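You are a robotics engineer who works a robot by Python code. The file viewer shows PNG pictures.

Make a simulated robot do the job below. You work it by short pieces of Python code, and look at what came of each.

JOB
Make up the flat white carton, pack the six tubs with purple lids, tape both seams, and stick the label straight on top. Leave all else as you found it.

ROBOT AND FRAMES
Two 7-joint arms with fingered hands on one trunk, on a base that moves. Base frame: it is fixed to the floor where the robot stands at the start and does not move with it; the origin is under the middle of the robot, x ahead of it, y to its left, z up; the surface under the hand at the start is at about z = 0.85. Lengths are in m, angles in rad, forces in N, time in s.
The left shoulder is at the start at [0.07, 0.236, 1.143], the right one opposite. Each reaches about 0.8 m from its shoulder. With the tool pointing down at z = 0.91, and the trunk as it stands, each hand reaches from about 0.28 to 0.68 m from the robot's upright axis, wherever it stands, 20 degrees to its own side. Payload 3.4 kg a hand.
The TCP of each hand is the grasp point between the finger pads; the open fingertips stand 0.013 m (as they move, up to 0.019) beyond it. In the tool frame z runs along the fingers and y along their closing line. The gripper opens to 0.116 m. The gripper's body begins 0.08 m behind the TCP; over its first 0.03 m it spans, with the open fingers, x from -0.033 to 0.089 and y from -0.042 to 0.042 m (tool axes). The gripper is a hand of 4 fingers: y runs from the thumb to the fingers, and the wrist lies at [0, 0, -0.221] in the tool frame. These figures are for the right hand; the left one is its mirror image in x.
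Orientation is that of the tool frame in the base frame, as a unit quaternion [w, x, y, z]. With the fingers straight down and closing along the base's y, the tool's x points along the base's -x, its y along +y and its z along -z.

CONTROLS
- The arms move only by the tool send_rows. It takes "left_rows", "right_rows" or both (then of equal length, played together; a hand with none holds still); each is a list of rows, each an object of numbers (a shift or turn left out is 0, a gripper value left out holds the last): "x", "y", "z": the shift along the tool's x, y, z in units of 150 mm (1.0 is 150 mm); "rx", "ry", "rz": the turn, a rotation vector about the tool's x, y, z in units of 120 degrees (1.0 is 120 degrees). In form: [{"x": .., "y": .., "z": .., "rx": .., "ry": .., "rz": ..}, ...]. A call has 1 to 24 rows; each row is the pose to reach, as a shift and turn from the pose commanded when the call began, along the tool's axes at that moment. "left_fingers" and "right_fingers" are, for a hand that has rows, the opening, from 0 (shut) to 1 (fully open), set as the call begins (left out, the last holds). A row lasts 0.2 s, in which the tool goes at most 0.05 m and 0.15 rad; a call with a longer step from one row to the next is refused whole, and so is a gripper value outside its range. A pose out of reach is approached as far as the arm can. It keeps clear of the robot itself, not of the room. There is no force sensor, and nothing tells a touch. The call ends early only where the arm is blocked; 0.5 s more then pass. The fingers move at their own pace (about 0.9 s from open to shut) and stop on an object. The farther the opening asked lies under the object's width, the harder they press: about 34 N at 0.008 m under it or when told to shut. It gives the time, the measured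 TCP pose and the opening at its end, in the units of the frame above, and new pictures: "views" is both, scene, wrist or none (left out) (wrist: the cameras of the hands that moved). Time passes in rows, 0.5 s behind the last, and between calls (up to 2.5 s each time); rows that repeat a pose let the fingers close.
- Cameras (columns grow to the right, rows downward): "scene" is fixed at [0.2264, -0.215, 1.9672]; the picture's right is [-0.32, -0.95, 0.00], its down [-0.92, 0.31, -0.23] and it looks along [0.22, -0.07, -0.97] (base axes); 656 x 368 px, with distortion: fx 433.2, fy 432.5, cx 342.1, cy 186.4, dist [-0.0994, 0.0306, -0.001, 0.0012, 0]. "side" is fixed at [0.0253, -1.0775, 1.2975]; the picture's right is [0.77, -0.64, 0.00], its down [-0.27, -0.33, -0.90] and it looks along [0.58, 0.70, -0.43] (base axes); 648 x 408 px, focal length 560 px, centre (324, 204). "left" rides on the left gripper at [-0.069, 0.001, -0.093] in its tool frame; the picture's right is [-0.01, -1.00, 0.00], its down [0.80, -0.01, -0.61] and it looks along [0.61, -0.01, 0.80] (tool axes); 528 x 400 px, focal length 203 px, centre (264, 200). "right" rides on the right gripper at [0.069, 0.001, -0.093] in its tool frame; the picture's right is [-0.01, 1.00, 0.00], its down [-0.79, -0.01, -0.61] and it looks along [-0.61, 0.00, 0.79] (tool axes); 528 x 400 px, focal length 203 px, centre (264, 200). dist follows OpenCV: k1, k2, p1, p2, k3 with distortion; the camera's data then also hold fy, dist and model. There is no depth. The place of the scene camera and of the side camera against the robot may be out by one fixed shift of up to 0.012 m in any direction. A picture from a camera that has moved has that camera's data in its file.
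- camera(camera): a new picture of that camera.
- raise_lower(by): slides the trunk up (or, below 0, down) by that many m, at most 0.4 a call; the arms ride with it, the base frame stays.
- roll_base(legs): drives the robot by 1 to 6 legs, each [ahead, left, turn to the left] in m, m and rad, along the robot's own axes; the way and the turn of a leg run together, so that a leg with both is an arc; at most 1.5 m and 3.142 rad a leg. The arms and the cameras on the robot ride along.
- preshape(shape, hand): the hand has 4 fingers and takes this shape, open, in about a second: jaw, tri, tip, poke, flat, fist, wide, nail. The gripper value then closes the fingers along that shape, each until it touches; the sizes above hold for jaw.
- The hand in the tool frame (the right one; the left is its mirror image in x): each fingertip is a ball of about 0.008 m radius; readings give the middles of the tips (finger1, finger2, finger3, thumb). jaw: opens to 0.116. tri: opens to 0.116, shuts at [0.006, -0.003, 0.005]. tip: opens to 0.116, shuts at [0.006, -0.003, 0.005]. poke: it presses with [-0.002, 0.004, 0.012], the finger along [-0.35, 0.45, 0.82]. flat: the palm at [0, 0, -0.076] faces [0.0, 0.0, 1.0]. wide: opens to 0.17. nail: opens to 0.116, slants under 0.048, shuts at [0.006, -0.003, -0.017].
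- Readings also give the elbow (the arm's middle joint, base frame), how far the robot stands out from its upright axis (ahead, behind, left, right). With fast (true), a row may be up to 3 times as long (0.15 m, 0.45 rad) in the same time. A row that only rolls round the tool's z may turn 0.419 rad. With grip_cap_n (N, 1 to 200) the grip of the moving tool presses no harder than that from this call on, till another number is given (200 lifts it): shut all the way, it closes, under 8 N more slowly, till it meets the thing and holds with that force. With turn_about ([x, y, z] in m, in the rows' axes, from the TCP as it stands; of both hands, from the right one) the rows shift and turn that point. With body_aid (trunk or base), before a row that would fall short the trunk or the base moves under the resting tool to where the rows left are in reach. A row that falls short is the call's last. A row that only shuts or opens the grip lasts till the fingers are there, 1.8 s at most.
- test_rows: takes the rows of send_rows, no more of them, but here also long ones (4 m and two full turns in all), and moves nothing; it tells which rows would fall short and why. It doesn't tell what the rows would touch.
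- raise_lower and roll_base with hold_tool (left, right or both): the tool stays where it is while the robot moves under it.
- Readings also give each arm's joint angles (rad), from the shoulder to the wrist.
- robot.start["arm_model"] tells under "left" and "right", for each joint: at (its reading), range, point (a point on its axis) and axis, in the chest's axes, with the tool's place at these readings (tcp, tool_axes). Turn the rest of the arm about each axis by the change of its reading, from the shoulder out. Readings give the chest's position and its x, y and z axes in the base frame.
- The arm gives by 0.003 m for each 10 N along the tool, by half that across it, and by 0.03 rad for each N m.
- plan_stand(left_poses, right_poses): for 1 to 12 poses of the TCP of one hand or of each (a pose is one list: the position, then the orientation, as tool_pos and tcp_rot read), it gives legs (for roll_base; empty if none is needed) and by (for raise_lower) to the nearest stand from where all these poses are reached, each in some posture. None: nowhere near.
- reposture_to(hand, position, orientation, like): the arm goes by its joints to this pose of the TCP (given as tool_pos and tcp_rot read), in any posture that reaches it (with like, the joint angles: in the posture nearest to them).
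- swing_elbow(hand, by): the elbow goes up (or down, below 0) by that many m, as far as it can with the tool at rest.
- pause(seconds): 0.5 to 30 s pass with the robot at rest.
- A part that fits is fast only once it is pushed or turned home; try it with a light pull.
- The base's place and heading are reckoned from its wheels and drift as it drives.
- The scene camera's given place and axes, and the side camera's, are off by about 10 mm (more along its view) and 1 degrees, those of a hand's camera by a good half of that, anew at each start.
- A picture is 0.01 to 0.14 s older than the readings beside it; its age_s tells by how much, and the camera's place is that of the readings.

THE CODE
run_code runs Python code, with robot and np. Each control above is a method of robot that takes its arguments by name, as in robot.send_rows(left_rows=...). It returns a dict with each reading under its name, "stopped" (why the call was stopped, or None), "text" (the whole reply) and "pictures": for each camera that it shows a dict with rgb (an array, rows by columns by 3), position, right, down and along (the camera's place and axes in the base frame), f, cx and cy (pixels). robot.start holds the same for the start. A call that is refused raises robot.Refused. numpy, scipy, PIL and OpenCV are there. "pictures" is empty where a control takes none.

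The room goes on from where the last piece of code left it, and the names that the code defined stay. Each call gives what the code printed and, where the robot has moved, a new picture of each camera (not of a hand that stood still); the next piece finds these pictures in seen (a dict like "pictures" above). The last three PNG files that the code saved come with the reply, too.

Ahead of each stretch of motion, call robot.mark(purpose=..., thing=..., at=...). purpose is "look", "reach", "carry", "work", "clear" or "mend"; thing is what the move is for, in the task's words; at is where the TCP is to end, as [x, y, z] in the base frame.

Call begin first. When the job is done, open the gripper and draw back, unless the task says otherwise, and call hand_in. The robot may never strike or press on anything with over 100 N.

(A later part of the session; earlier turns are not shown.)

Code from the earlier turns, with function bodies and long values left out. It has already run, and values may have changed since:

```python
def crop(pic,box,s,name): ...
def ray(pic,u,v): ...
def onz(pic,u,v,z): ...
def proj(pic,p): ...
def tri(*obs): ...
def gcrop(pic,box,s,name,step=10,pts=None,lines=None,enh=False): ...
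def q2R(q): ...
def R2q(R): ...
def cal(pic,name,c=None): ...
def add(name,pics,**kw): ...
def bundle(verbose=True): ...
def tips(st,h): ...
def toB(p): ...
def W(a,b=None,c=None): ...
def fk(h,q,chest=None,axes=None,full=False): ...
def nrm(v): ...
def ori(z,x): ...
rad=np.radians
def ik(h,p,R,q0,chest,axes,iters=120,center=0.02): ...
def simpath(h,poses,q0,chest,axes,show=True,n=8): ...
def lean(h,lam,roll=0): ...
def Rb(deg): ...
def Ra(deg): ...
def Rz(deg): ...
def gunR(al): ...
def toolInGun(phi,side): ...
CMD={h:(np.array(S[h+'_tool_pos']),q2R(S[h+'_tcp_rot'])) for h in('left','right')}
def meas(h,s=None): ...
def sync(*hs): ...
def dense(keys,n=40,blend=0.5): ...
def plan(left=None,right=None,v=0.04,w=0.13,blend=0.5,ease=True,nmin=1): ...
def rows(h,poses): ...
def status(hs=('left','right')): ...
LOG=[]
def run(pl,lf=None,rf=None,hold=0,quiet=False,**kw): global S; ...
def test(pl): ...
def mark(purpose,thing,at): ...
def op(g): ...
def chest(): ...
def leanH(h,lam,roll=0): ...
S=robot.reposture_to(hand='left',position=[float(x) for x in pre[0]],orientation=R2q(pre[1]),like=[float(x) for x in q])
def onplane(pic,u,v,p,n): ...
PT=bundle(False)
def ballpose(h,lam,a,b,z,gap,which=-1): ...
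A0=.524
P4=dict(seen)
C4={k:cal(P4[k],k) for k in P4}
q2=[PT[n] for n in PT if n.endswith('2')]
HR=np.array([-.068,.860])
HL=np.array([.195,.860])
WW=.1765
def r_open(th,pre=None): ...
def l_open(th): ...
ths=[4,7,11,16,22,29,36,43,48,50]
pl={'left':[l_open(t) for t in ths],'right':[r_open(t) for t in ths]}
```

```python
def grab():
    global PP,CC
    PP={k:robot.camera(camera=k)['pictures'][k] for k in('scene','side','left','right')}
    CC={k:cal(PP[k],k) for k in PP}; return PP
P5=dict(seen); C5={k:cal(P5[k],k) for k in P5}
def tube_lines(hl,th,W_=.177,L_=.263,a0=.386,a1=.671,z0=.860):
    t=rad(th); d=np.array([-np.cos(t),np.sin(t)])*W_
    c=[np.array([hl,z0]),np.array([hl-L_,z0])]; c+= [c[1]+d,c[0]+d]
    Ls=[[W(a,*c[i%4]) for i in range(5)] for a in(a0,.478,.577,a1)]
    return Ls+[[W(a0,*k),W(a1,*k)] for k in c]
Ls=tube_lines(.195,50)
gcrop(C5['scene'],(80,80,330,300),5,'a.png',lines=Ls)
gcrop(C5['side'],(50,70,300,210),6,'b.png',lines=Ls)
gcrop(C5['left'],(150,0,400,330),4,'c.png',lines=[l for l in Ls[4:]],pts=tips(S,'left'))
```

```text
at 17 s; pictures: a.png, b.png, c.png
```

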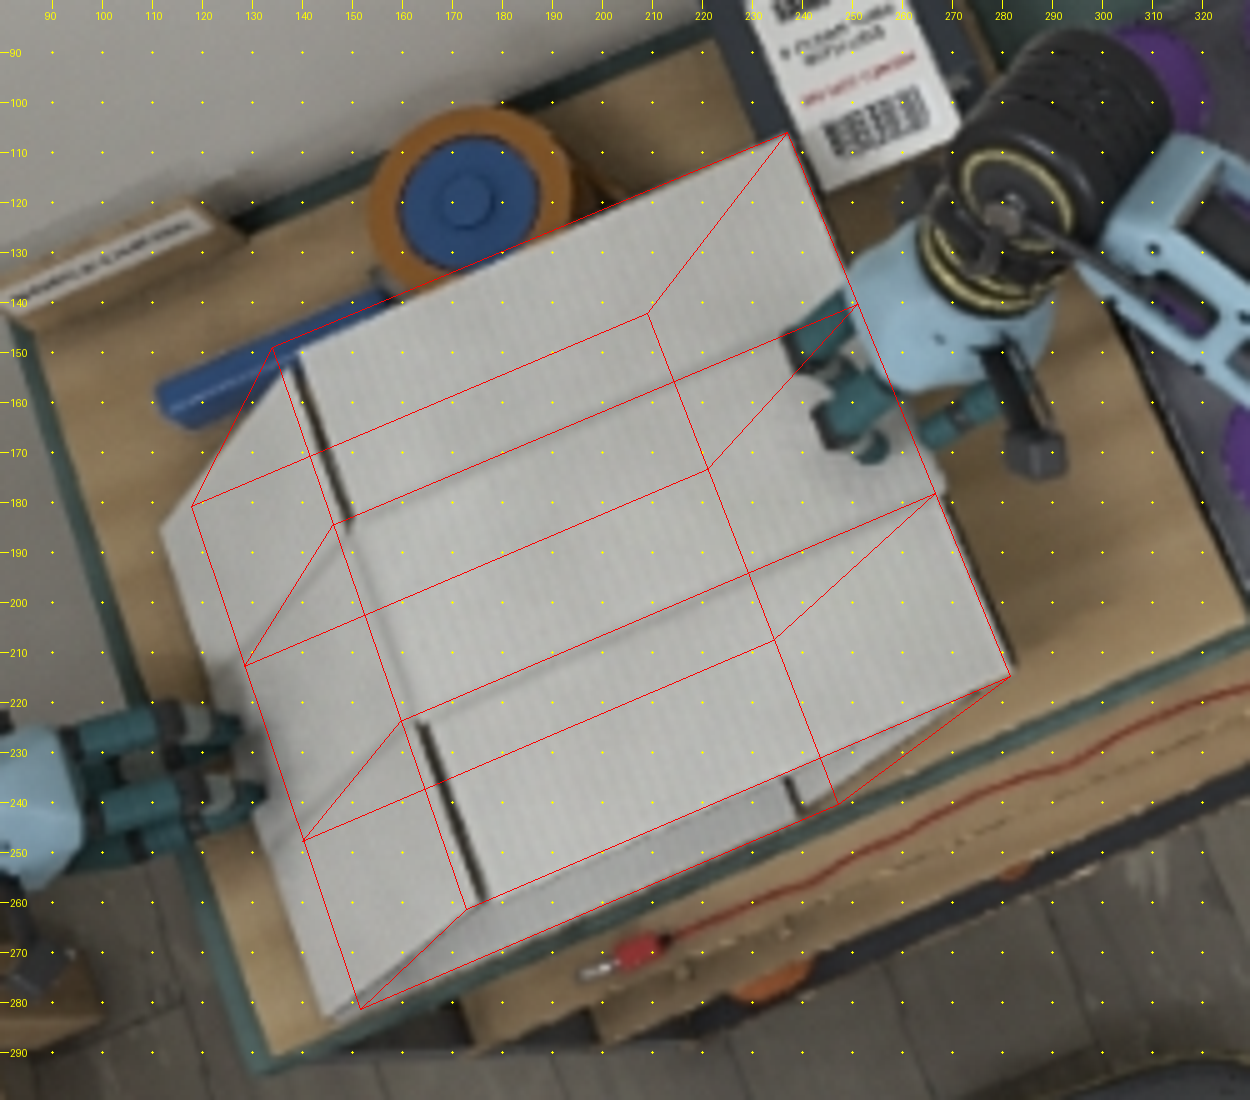

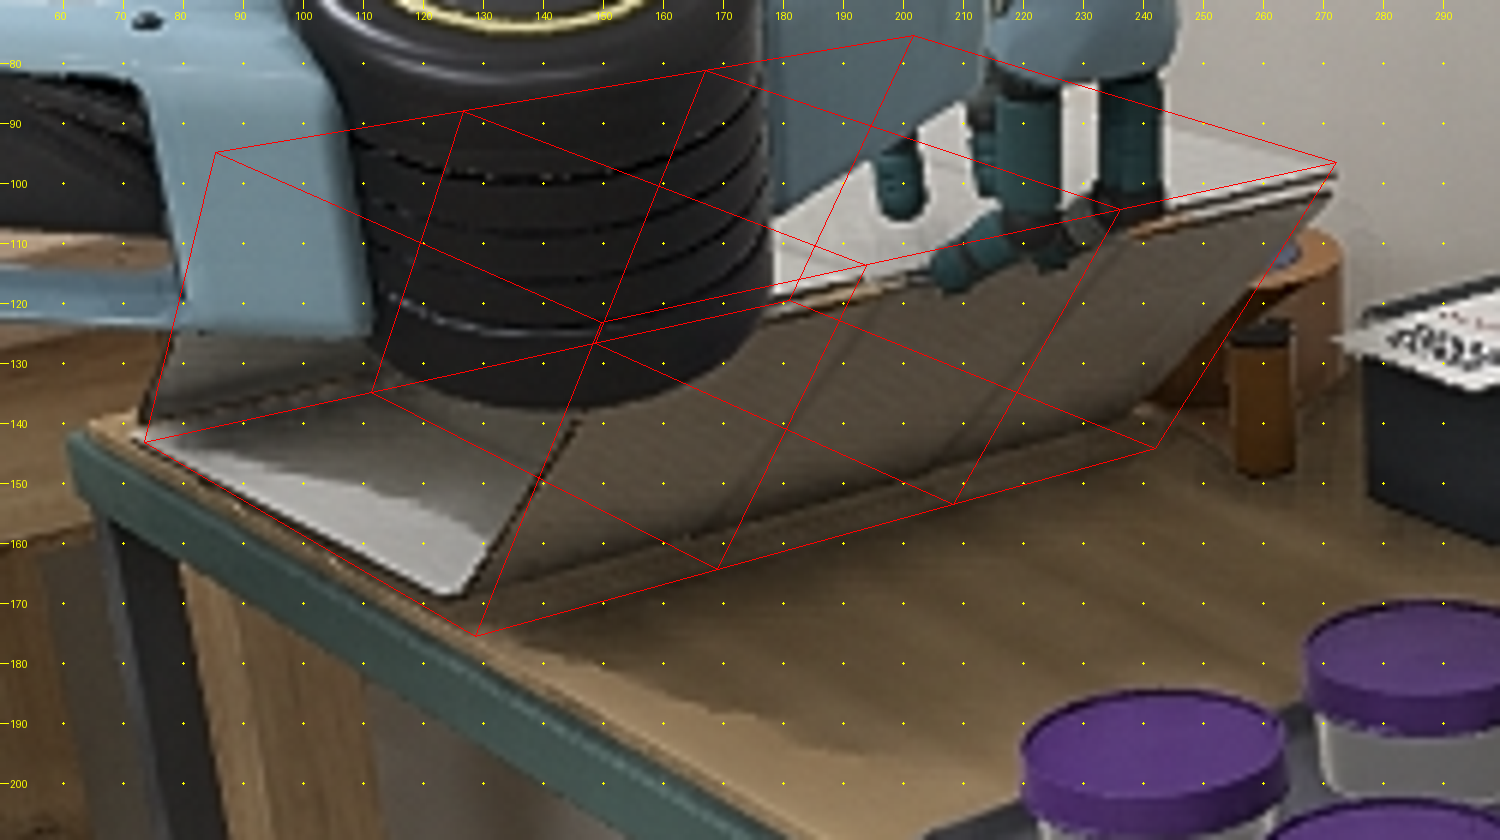

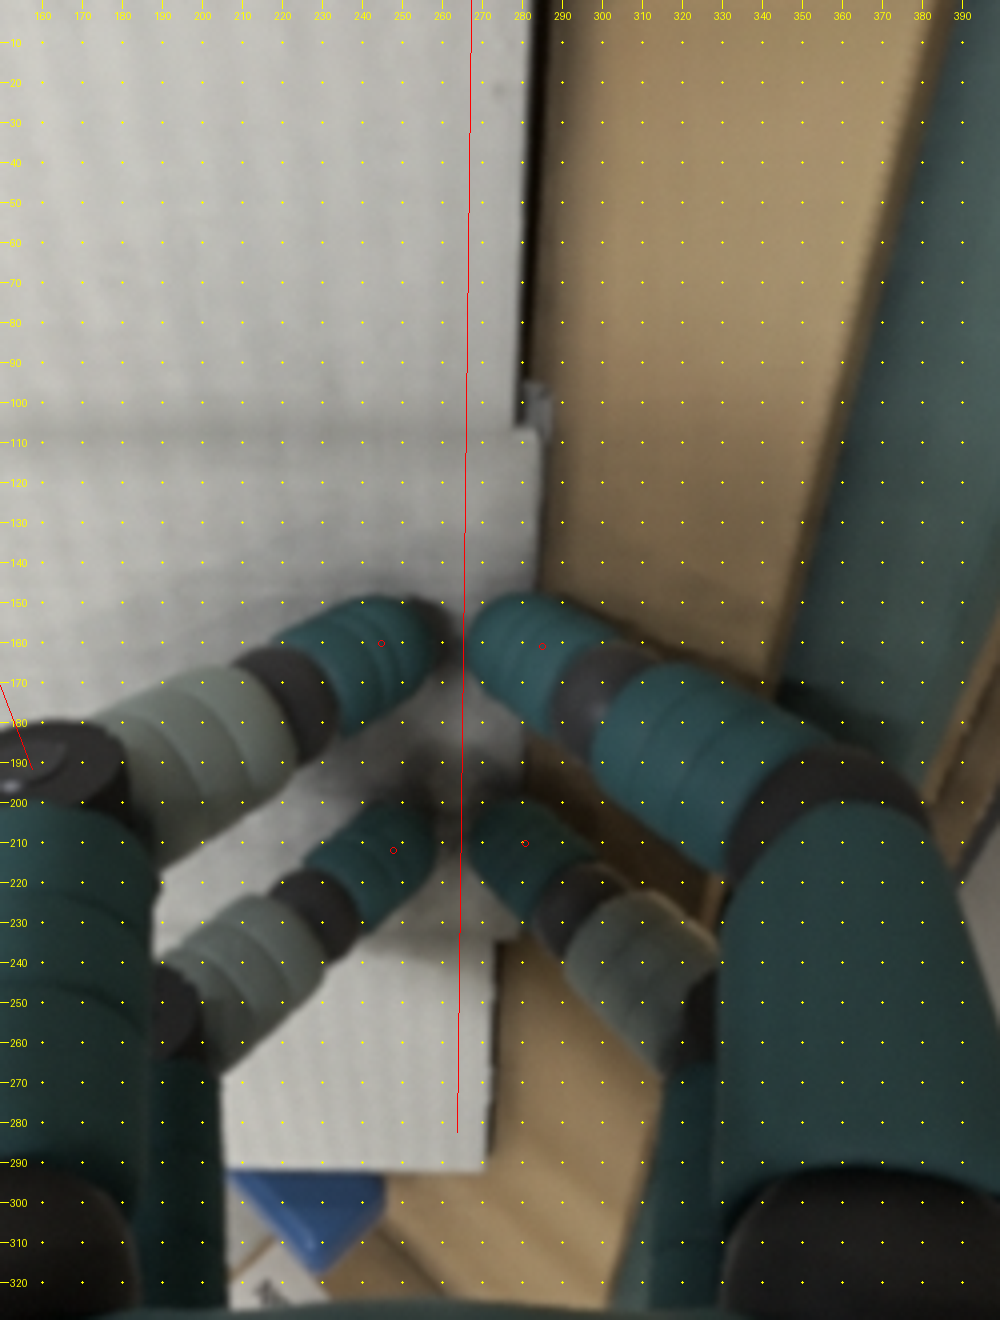

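```python
for nm,uv,z in [('BLfar',(111.7,185.5),.863),('BLnear',(144.5,283),.863),('BRnear',(240,242.5),.860)]: print(nm,toB(onz(C5['scene'],*uv,z)))
print('BRnear',toB(tri((C5['scene'],240,242.5),(C5['side'],126,168.5))[0]))
print('TRfar',toB(tri((C5['scene'],236.5,106.5),(C5['side'],272,98))[0]))
print('wLN',toB(onz(C5['left'],284,106.5,.864)),toB(onz(C5['left'],270.5,292,.864)))
for nm,uv in [('TLfar',(138.5,150.5)),('TLnear',(176.5,260)),('TRnear',(282,213))]: print(nm,toB(onz(C5['scene'],*uv,.992)))
```

```text
BLfar [0.6642 0.2132 0.863 ]
BLnear [0.389  0.2121 0.863 ]
BRnear [ 0.3882 -0.049   0.86  ]
BRnear [ 0.3882 -0.0512  0.8693]
TRfar [ 0.6717 -0.1801  0.9923]
wLN [0.4796 0.211  0.864 ] [0.6689 0.2086 0.864 ]
TLfar [0.6649 0.0735 0.992 ]
TLnear [0.3865 0.0737 0.992 ]
TRnear [ 0.3901 -0.1837  0.992 ]
at 17 s; pictures: none, as the robot has not moved
```

```python
HR=np.array([-.052,.861]); HL=np.array([.2105,.861]); WW=.180
def r_open(th):
    t=rad(th); drop=np.interp(th,[44,80],[-.003,.009])
    c=HR+(WW-drop)*np.array([-np.cos(t),np.sin(t)])+.004*np.array([-np.sin(t),-np.cos(t)])
    k=np.interp(th,[50,90],[0,1]); n=np.array([-np.sin(t),-np.cos(t)])*k+np.array([-1.,0])*(1-k)
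    c=c+.008*n/np.linalg.norm(n)
    return ballpose('right',np.interp(th,[44,80],[31,38]),A0,c[0],c[1],.026)
def l_open(th):
    t=rad(th); lam=np.interp(th,[50,90,115],[42,58,72]); hz=np.interp(th,[44,90,115],[.025,.042,.052])
    x=(hz*np.cos(t)-.0115)/np.sin(t)
    return ballpose('left',lam,A0,HL[0]-x,HL[1]+hz,.004,which=1)
print(toB(r_open(45)[0]),toB(meas('right')[0]),toB(l_open(45)[0]),toB(meas('left')[0]))
ths=[47,52,59,67,75,83,91,99,105,109,110]
pl={'left':[l_open(t) for t in ths],'right':[r_open(t) for t in ths]}
mark('work','flat white carton: open it past square',pl['right'][-1][0])
run(pl)
for h in('left','right'): print(toB(tips(S,h)))
```

```text
[ 0.524  -0.1766  1.0025] [ 0.5235 -0.177   1.0051] [0.524  0.2122 0.8834] [0.524  0.2132 0.8813]
11 rows
L B [0.5244 0.2494 0.9032] err mm [ 0.4  0.2 -0.2] rot [-0.001  0.002  0.002] open 0.0042 q [ 0.76  1.12 -0.92  1.18 -0.6   1.42  1.4 ] elb [0.23 0.46 1.05]
R B [0.5218 0.0115 1.0439] err mm [-2.2  2.9  1.2] rot [-0.003 -0.002 -0.004] open 0.0167 q [ 1.47  0.32 -1.18  1.33 -1.34  1.38  2.47] elb [ 0.31 -0.33  1.13]
t 21.1 stopped None chest [0.0037 0.0015 1.1437]
[[0.5058 0.2408 0.9116]
 [0.5431 0.2416 0.9108]
 [0.5434 0.2473 0.8916]
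 [0.5056 0.2487 0.8922]]
[[ 0.5027  0.0254  1.0489]
 [ 0.541   0.0261  1.0489]
 [ 0.5413  0.001   1.0305]
 [ 0.5042 -0.0001  1.0287]]
at 21 s; pictures: scene, right, left, side
```

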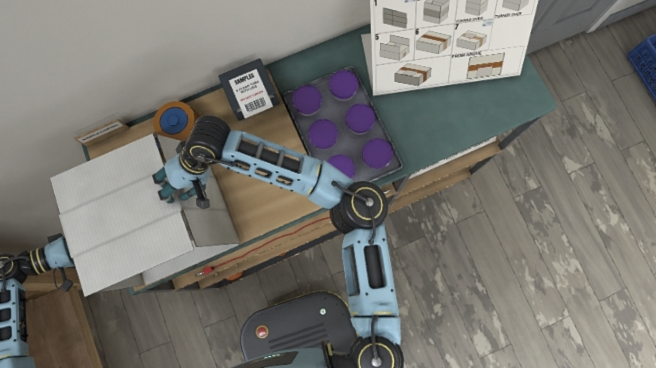

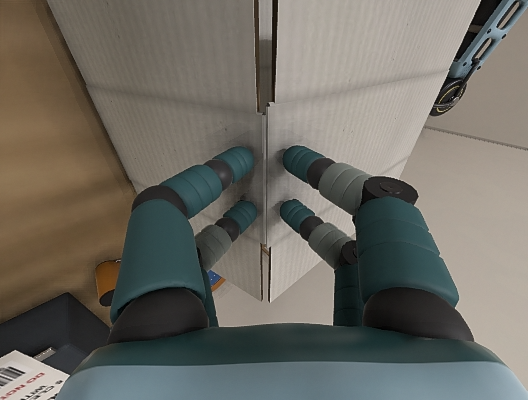

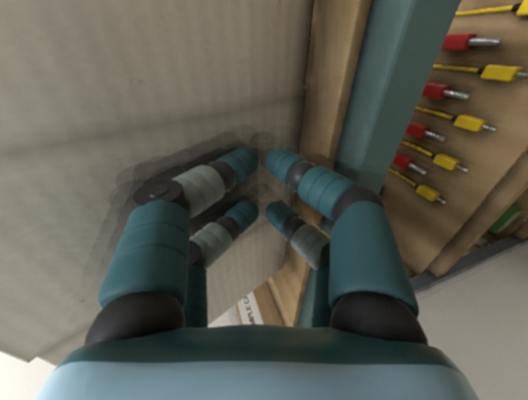

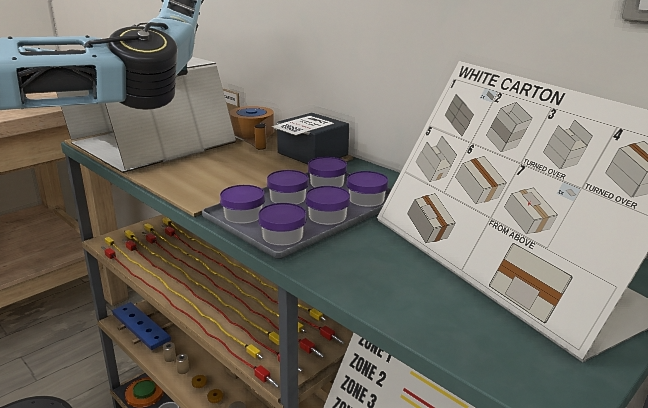

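```python
P6=dict(seen); C6={k:cal(P6[k],k) for k in P6}
Ls=tube_lines(.2105,110,W_=.181,z0=.861)
gcrop(C6['scene'],(30,100,280,310),5,'a.png',lines=Ls)
gcrop(C6['side'],(50,40,300,200),6,'b.png',lines=Ls)
ths=[106,99,92,86,82,80]
def up(ps,db=0,dz=0,da=0): return (ps[0]+W(da,db,dz),ps[1])
pl={'right':[up(r_open(t),0,.004) for t in ths]}
mark('work','flat white carton: let it spring back to square',pl['right'][-1][0])
run(pl,rf=op(.034))
print(toB(tips(S,'right')))
```

```text
6 rows
R B [ 0.5222 -0.0768  1.0484] err mm [-1.8  3.3 -0.1] rot [-0.005 -0.    -0.003] open 0.0342 q [ 1.44  0.53 -1.12  1.4  -1.27  1.46  2.35] elb [ 0.28 -0.38  1.13]
t 22.7 stopped None chest [0.004  0.0009 1.143 ]
[[ 0.503  -0.0544  1.0602]
 [ 0.541  -0.0545  1.0597]
 [ 0.541  -0.0937  1.0311]
 [ 0.5048 -0.093   1.0291]]
at 23 s; pictures: scene, right, side, a.png, b.png
```

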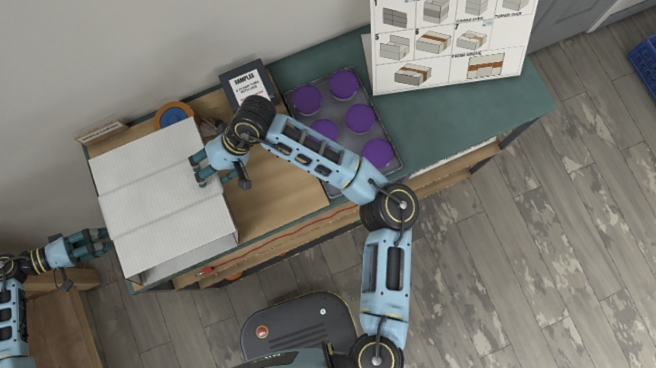

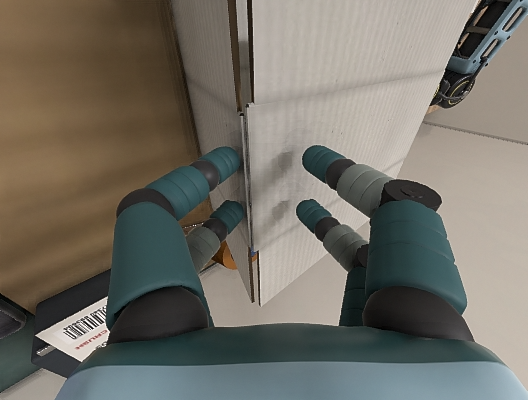

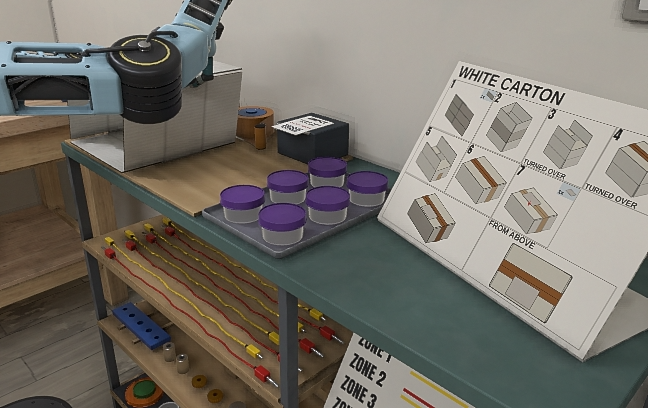

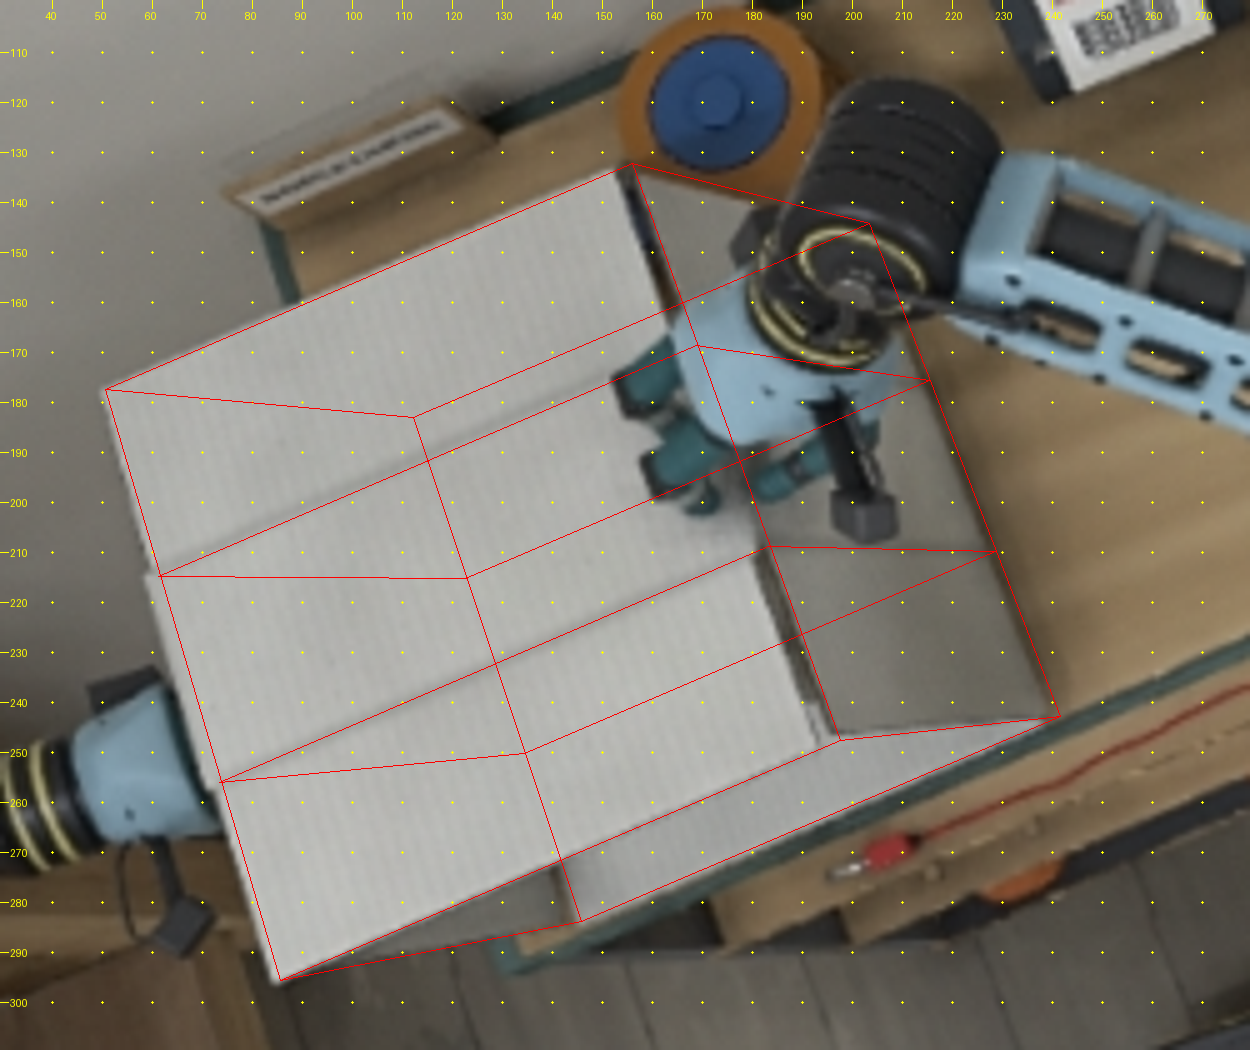

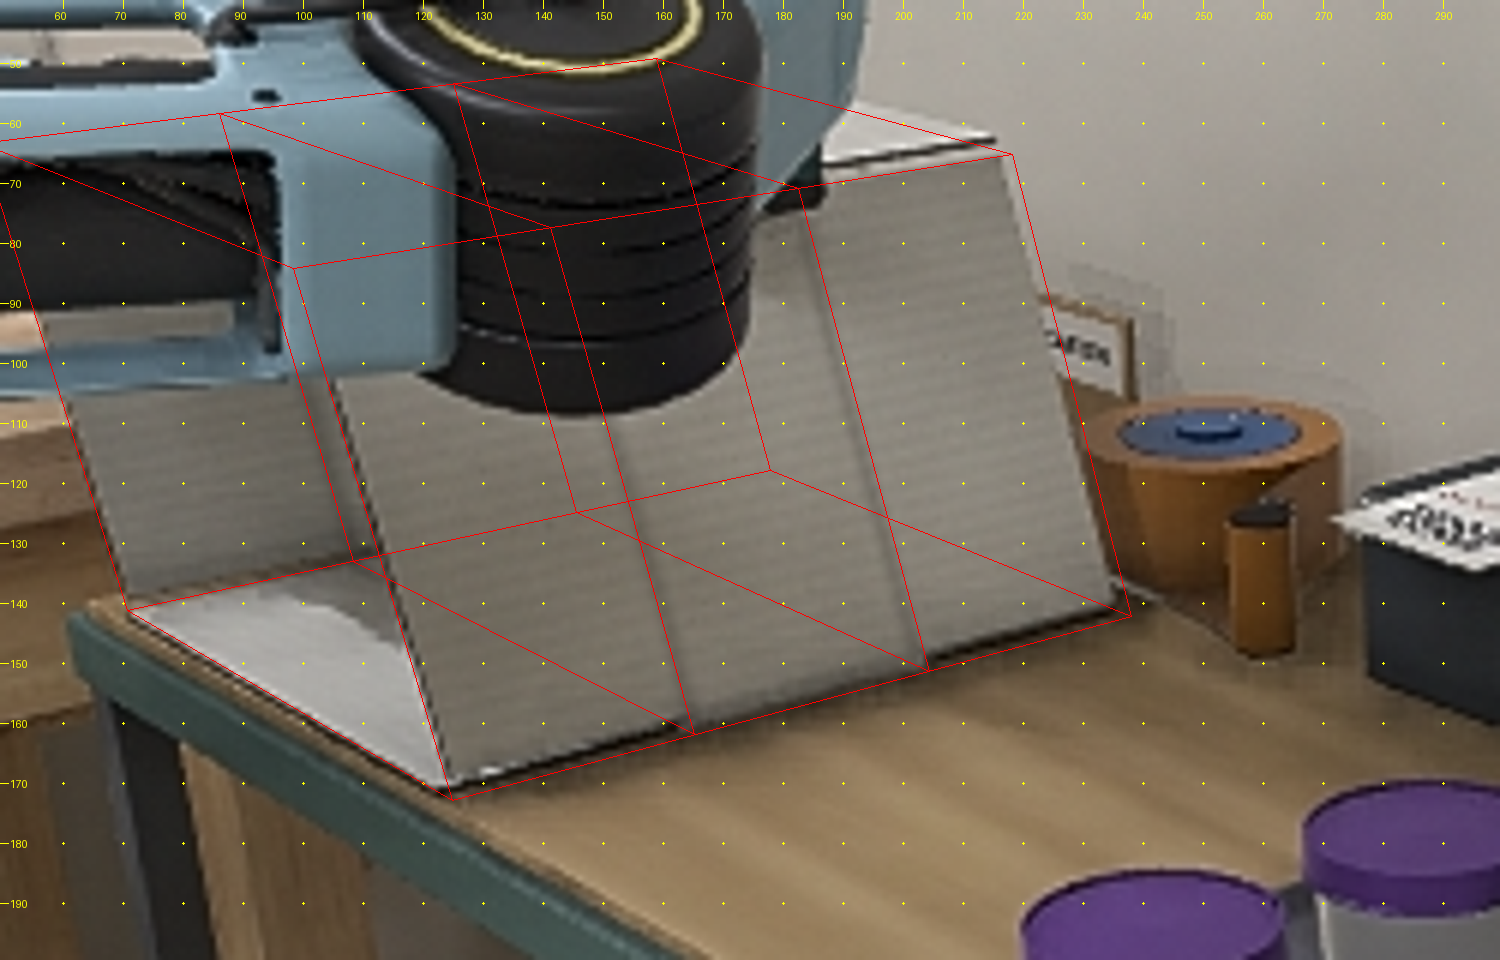

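```python
CMD['right']=(CMD['right'][0]-W(.0019,-.0035,.0001),CMD['right'][1])
P7=dict(seen); C7={k:cal(P7[k],k) for k in P7}
Ls=tube_lines(.2105,80,W_=.181,z0=.861)
gcrop(C7['scene'],(60,90,280,310),5,'a.png',lines=Ls)
gcrop(C7['side'],(50,40,300,200),6,'b.png',lines=Ls)
gcrop(C7['right'],(170,60,370,320),5,'c.png',lines=Ls[4:],pts=tips(S,'right'))
```

```text
at 23 s; pictures: a.png, b.png, c.png
```

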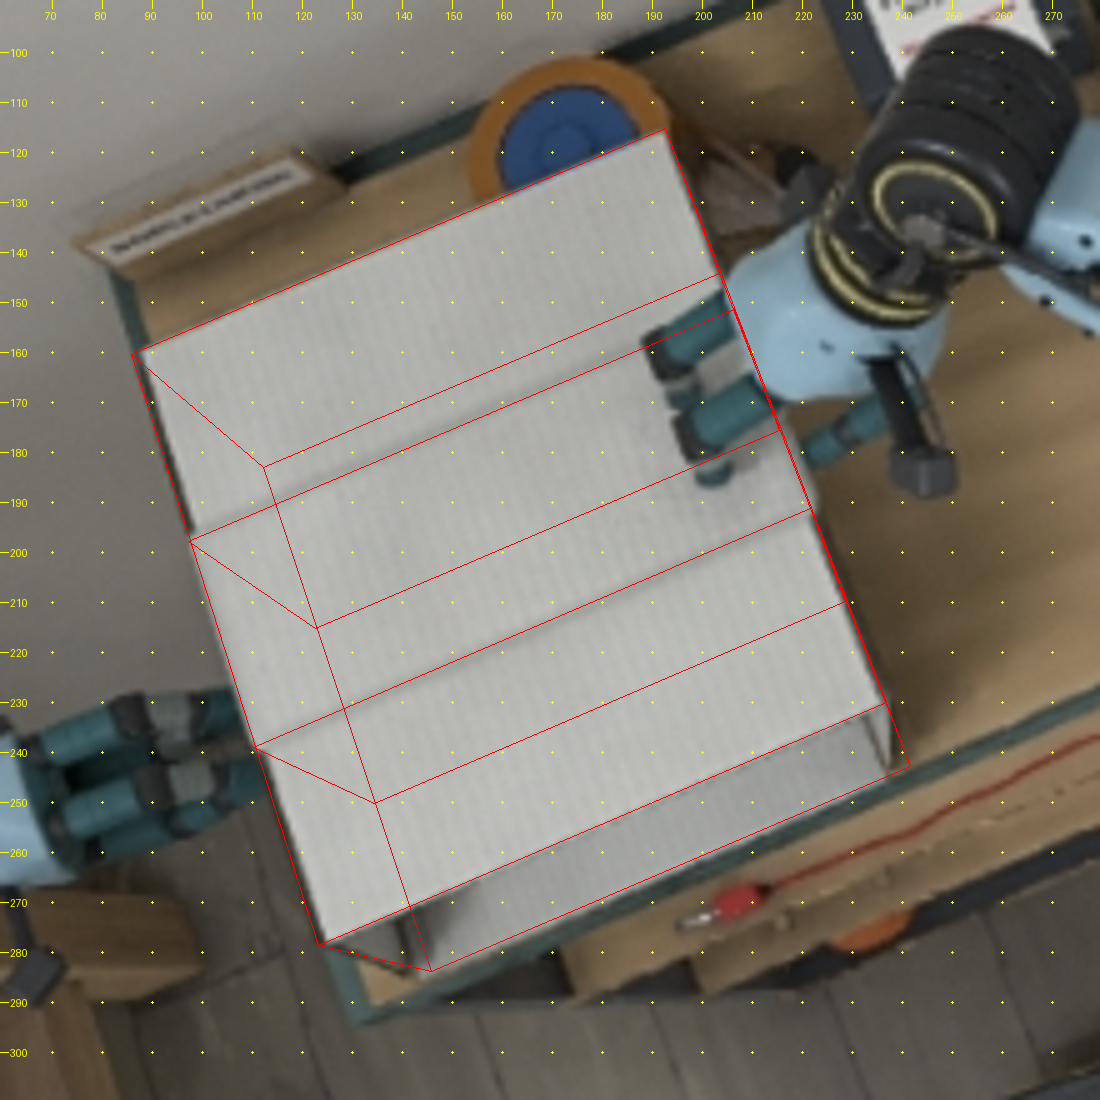

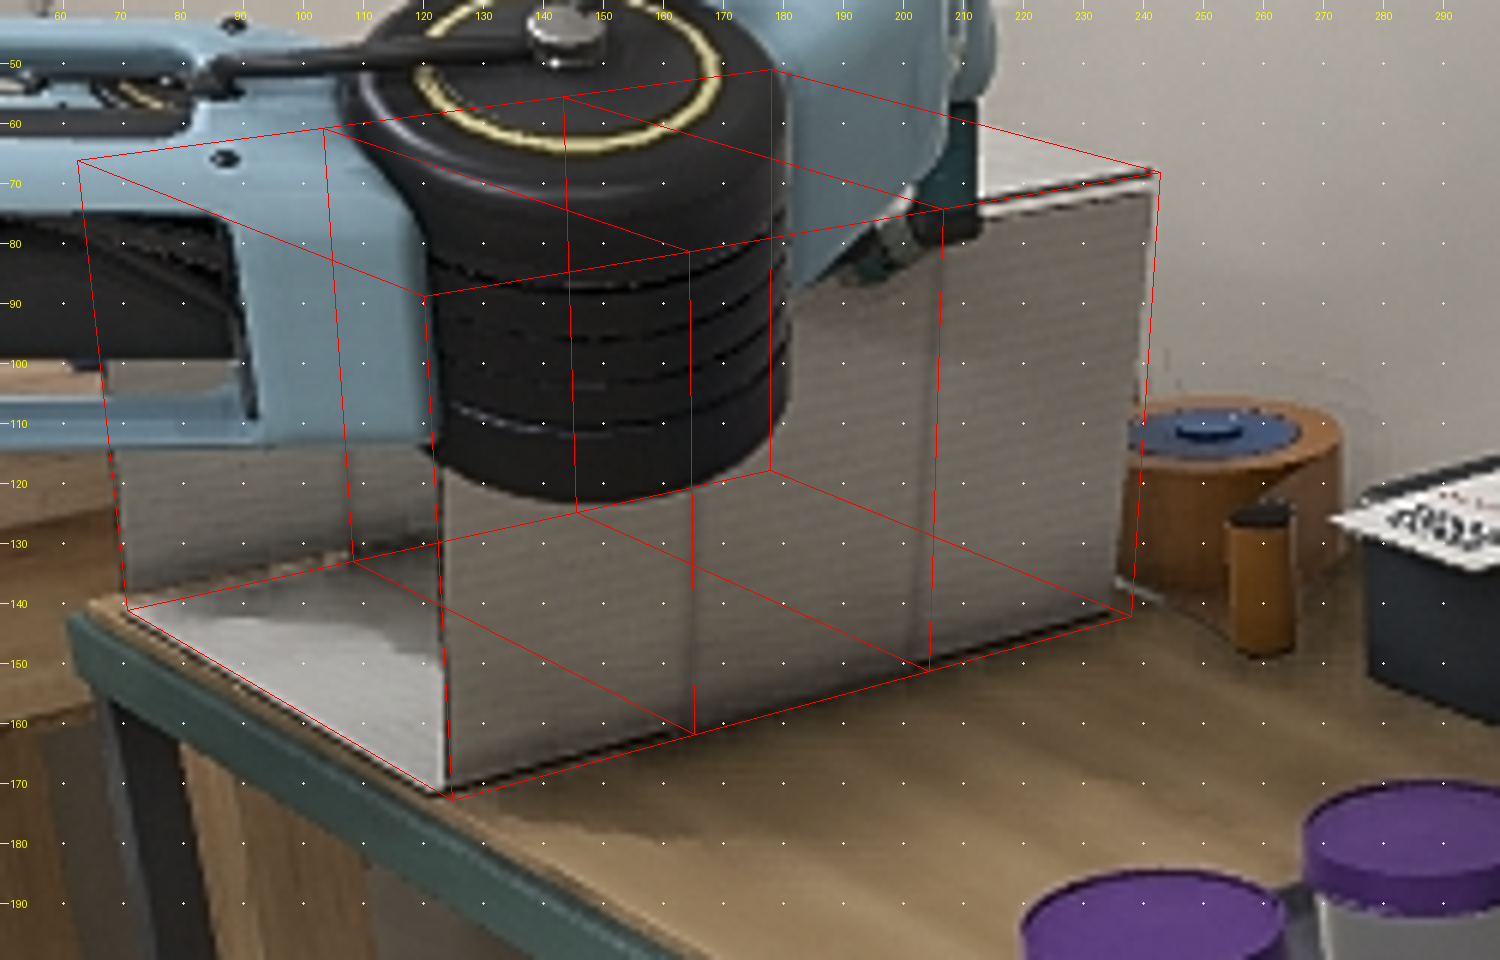

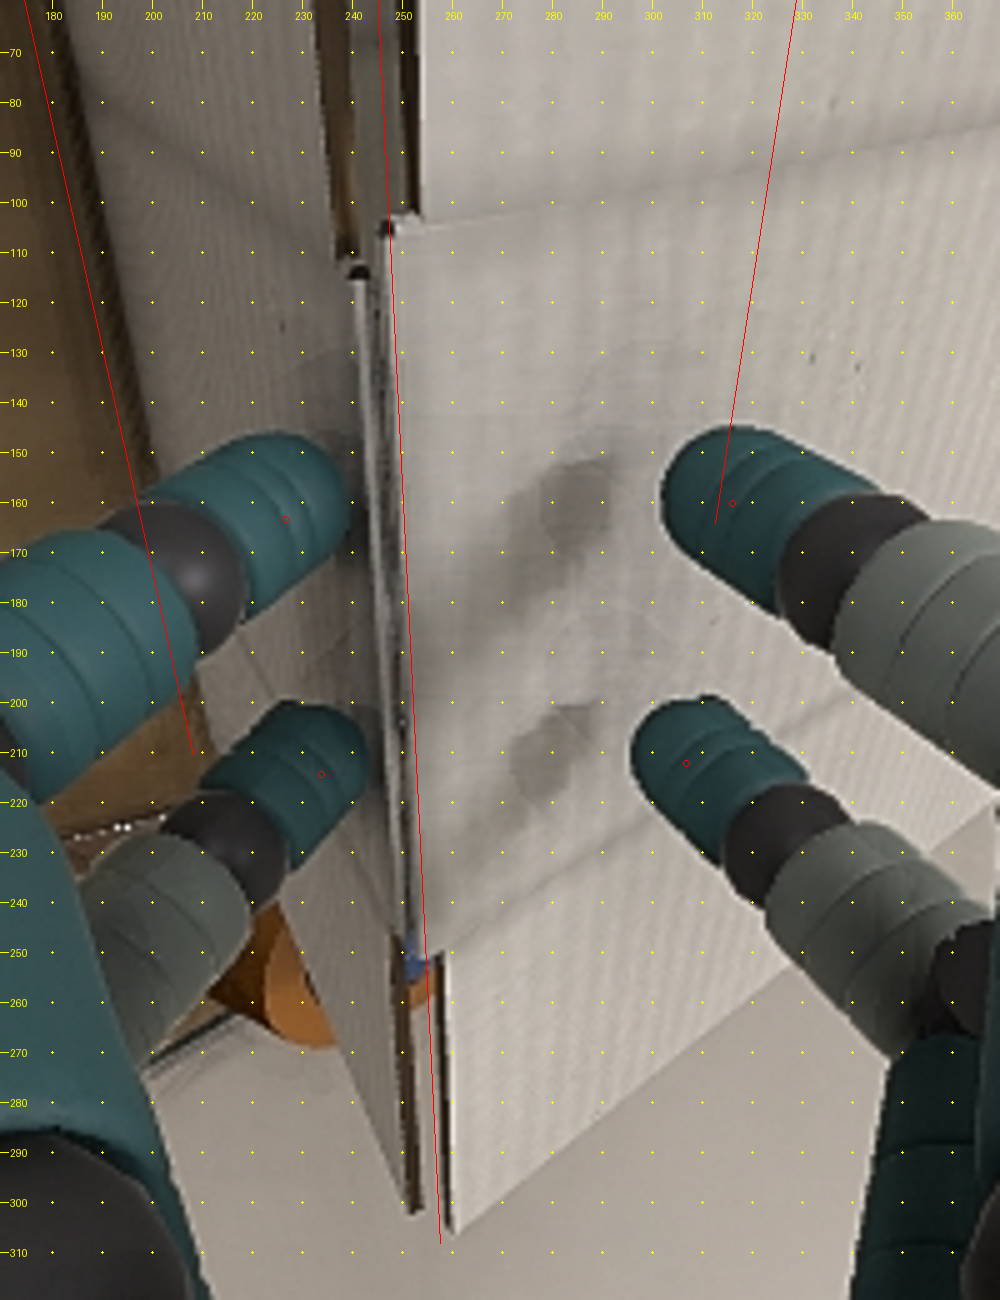

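```python
ths=[76,70,64,58,53,50]
pl={'right':[up(r_open(t),0,-.002) for t in ths]}
mark('look','flat white carton: its spring-back',pl['right'][-1][0])
run(pl)
print(toB(tips(S,'right')))
grab()
Ls=tube_lines(.2105,50,W_=.181,z0=.861)
gcrop(CC['scene'],(60,90,300,310),5,'a.png',lines=Ls)
gcrop(CC['side'],(50,40,300,200),6,'b.png',lines=Ls)
```

```text
6 rows
R B [ 0.524  -0.1649  1.0122] err mm [ 0.  -0.6  1.7] rot [-0.002  0.    -0.002] open 0.0341 q [ 1.4   0.69 -1.14  1.41 -1.3   1.54  2.2 ] elb [ 0.26 -0.42  1.12]
t 24.5 stopped None chest [0.0039 0.0007 1.143 ]
[[ 0.5048 -0.1414  1.0217]
 [ 0.5428 -0.1416  1.0213]
 [ 0.5428 -0.1834  0.9966]
 [ 0.5066 -0.183   0.9946]]
at 25 s; pictures: scene, right, side, a.png, b.png
```

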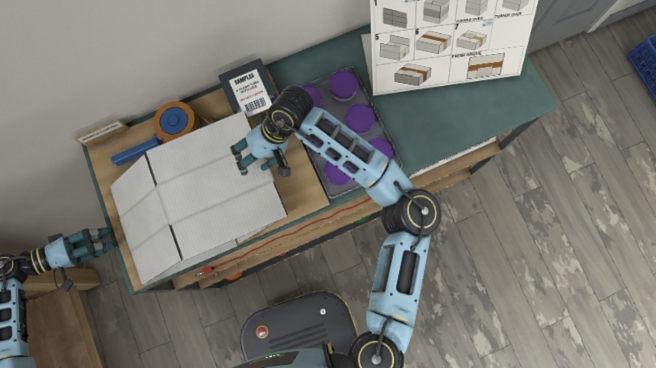

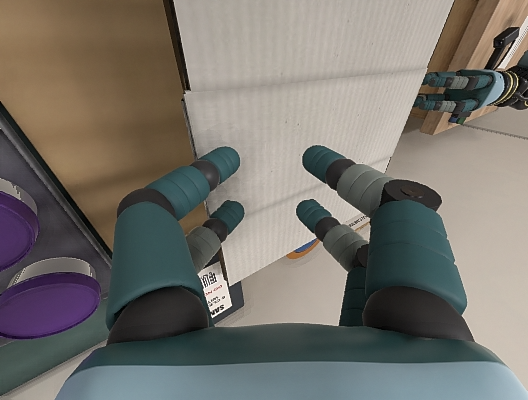

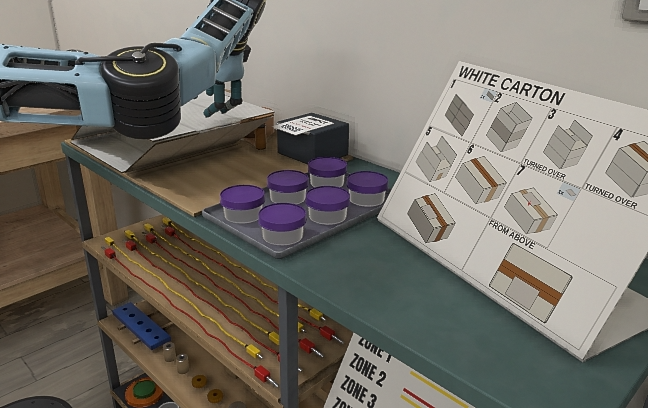

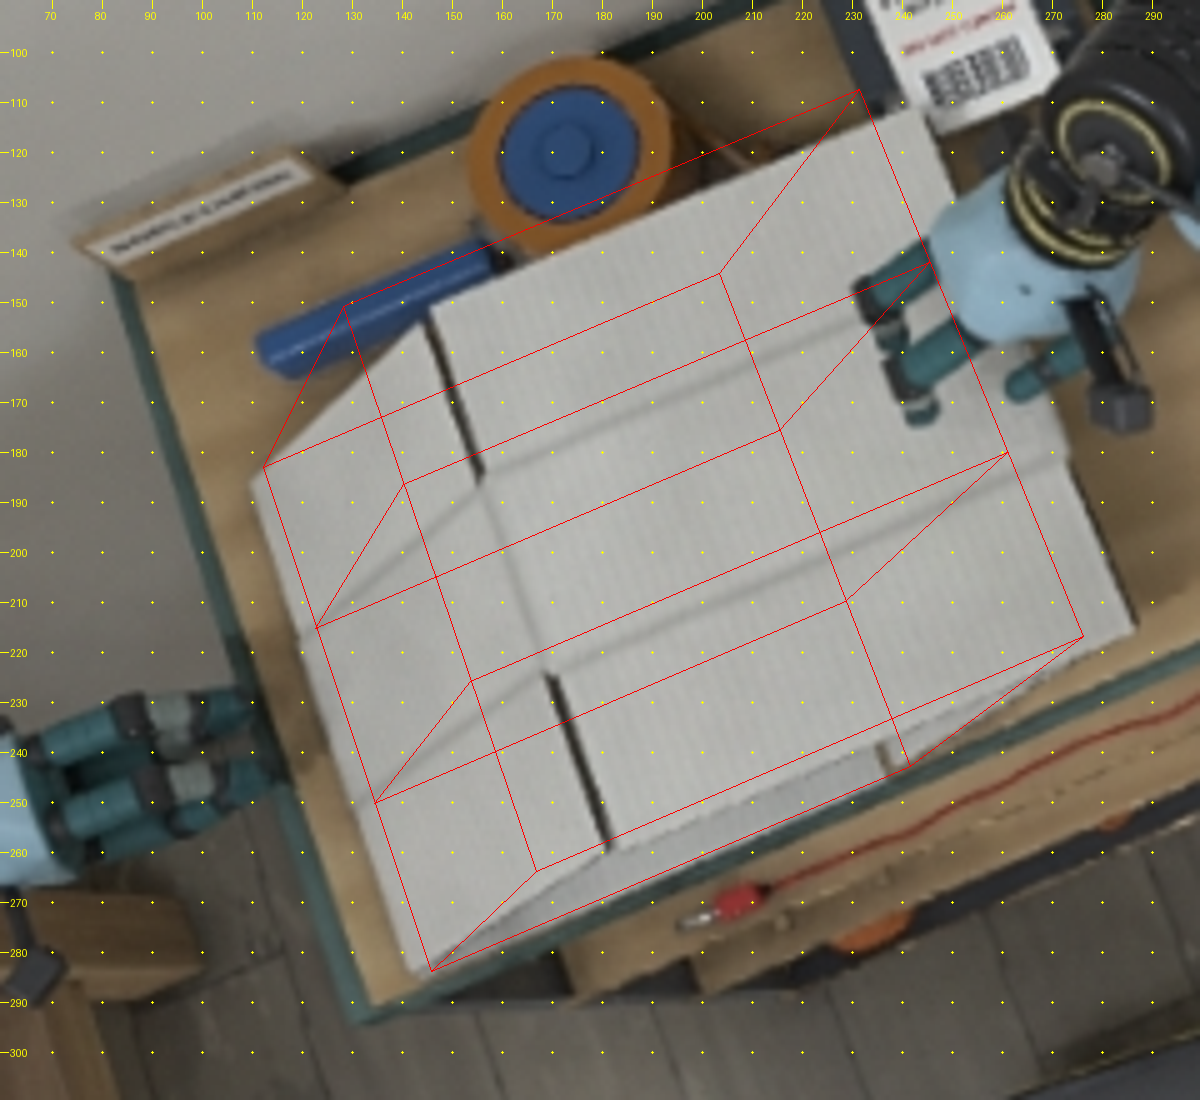

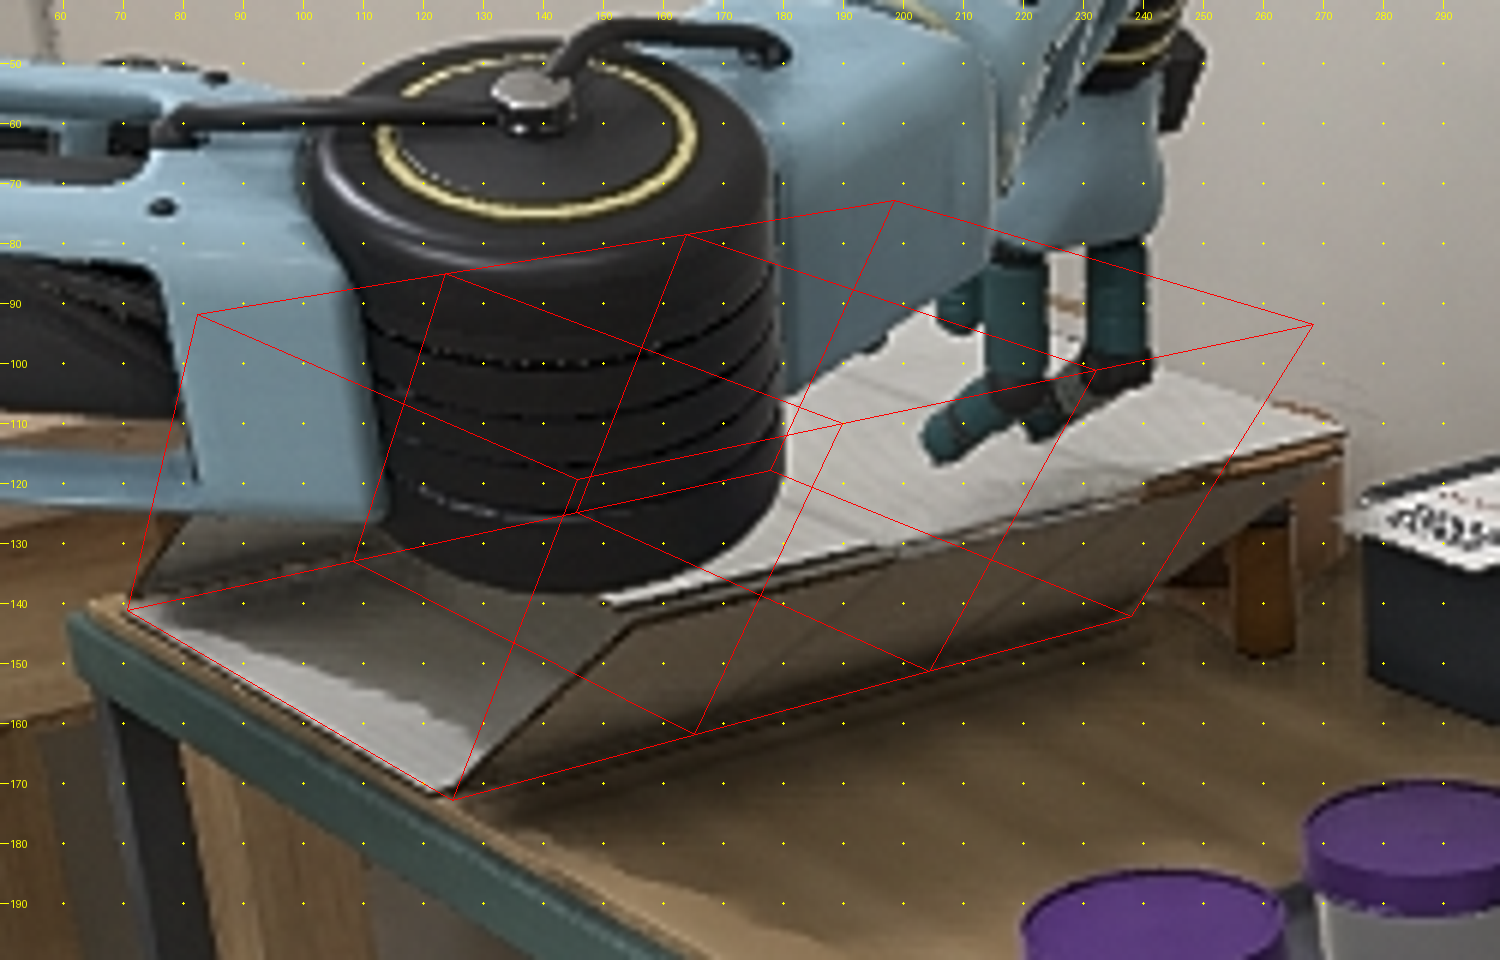

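```python
P8=PP; C8=CC
print('TRfar',toB(tri((C8['scene'],244,112),(C8['side'],273.5,111))[0]))
print('TRnear',toB(tri((C8['scene'],286.5,215.5),(C8['side'],150.5,140.5))[0]))
for nm,uv,z in [('BLfar',(109.5,186),.863),('BLnear',(142,284),.863),('BRnear',(237.5,244),.861)]: print(nm,toB(onz(C8['scene'],*uv,z)))
Ls=tube_lines(.216,31,W_=.183,z0=.861)
gcrop(C8['scene'],(60,90,300,310),5,'a.png',lines=Ls)
gcrop(C8['side'],(50,40,300,200),6,'b.png',lines=Ls)
```

```text
TRfar [ 0.6641 -0.1911  0.9673]
TRnear [ 0.3831 -0.1884  0.9663]
BLfar [0.6653 0.2192 0.863 ]
BLnear [0.3891 0.2189 0.863 ]
BRnear [ 0.387  -0.0419  0.861 ]
at 25 s; pictures: a.png, b.png
```

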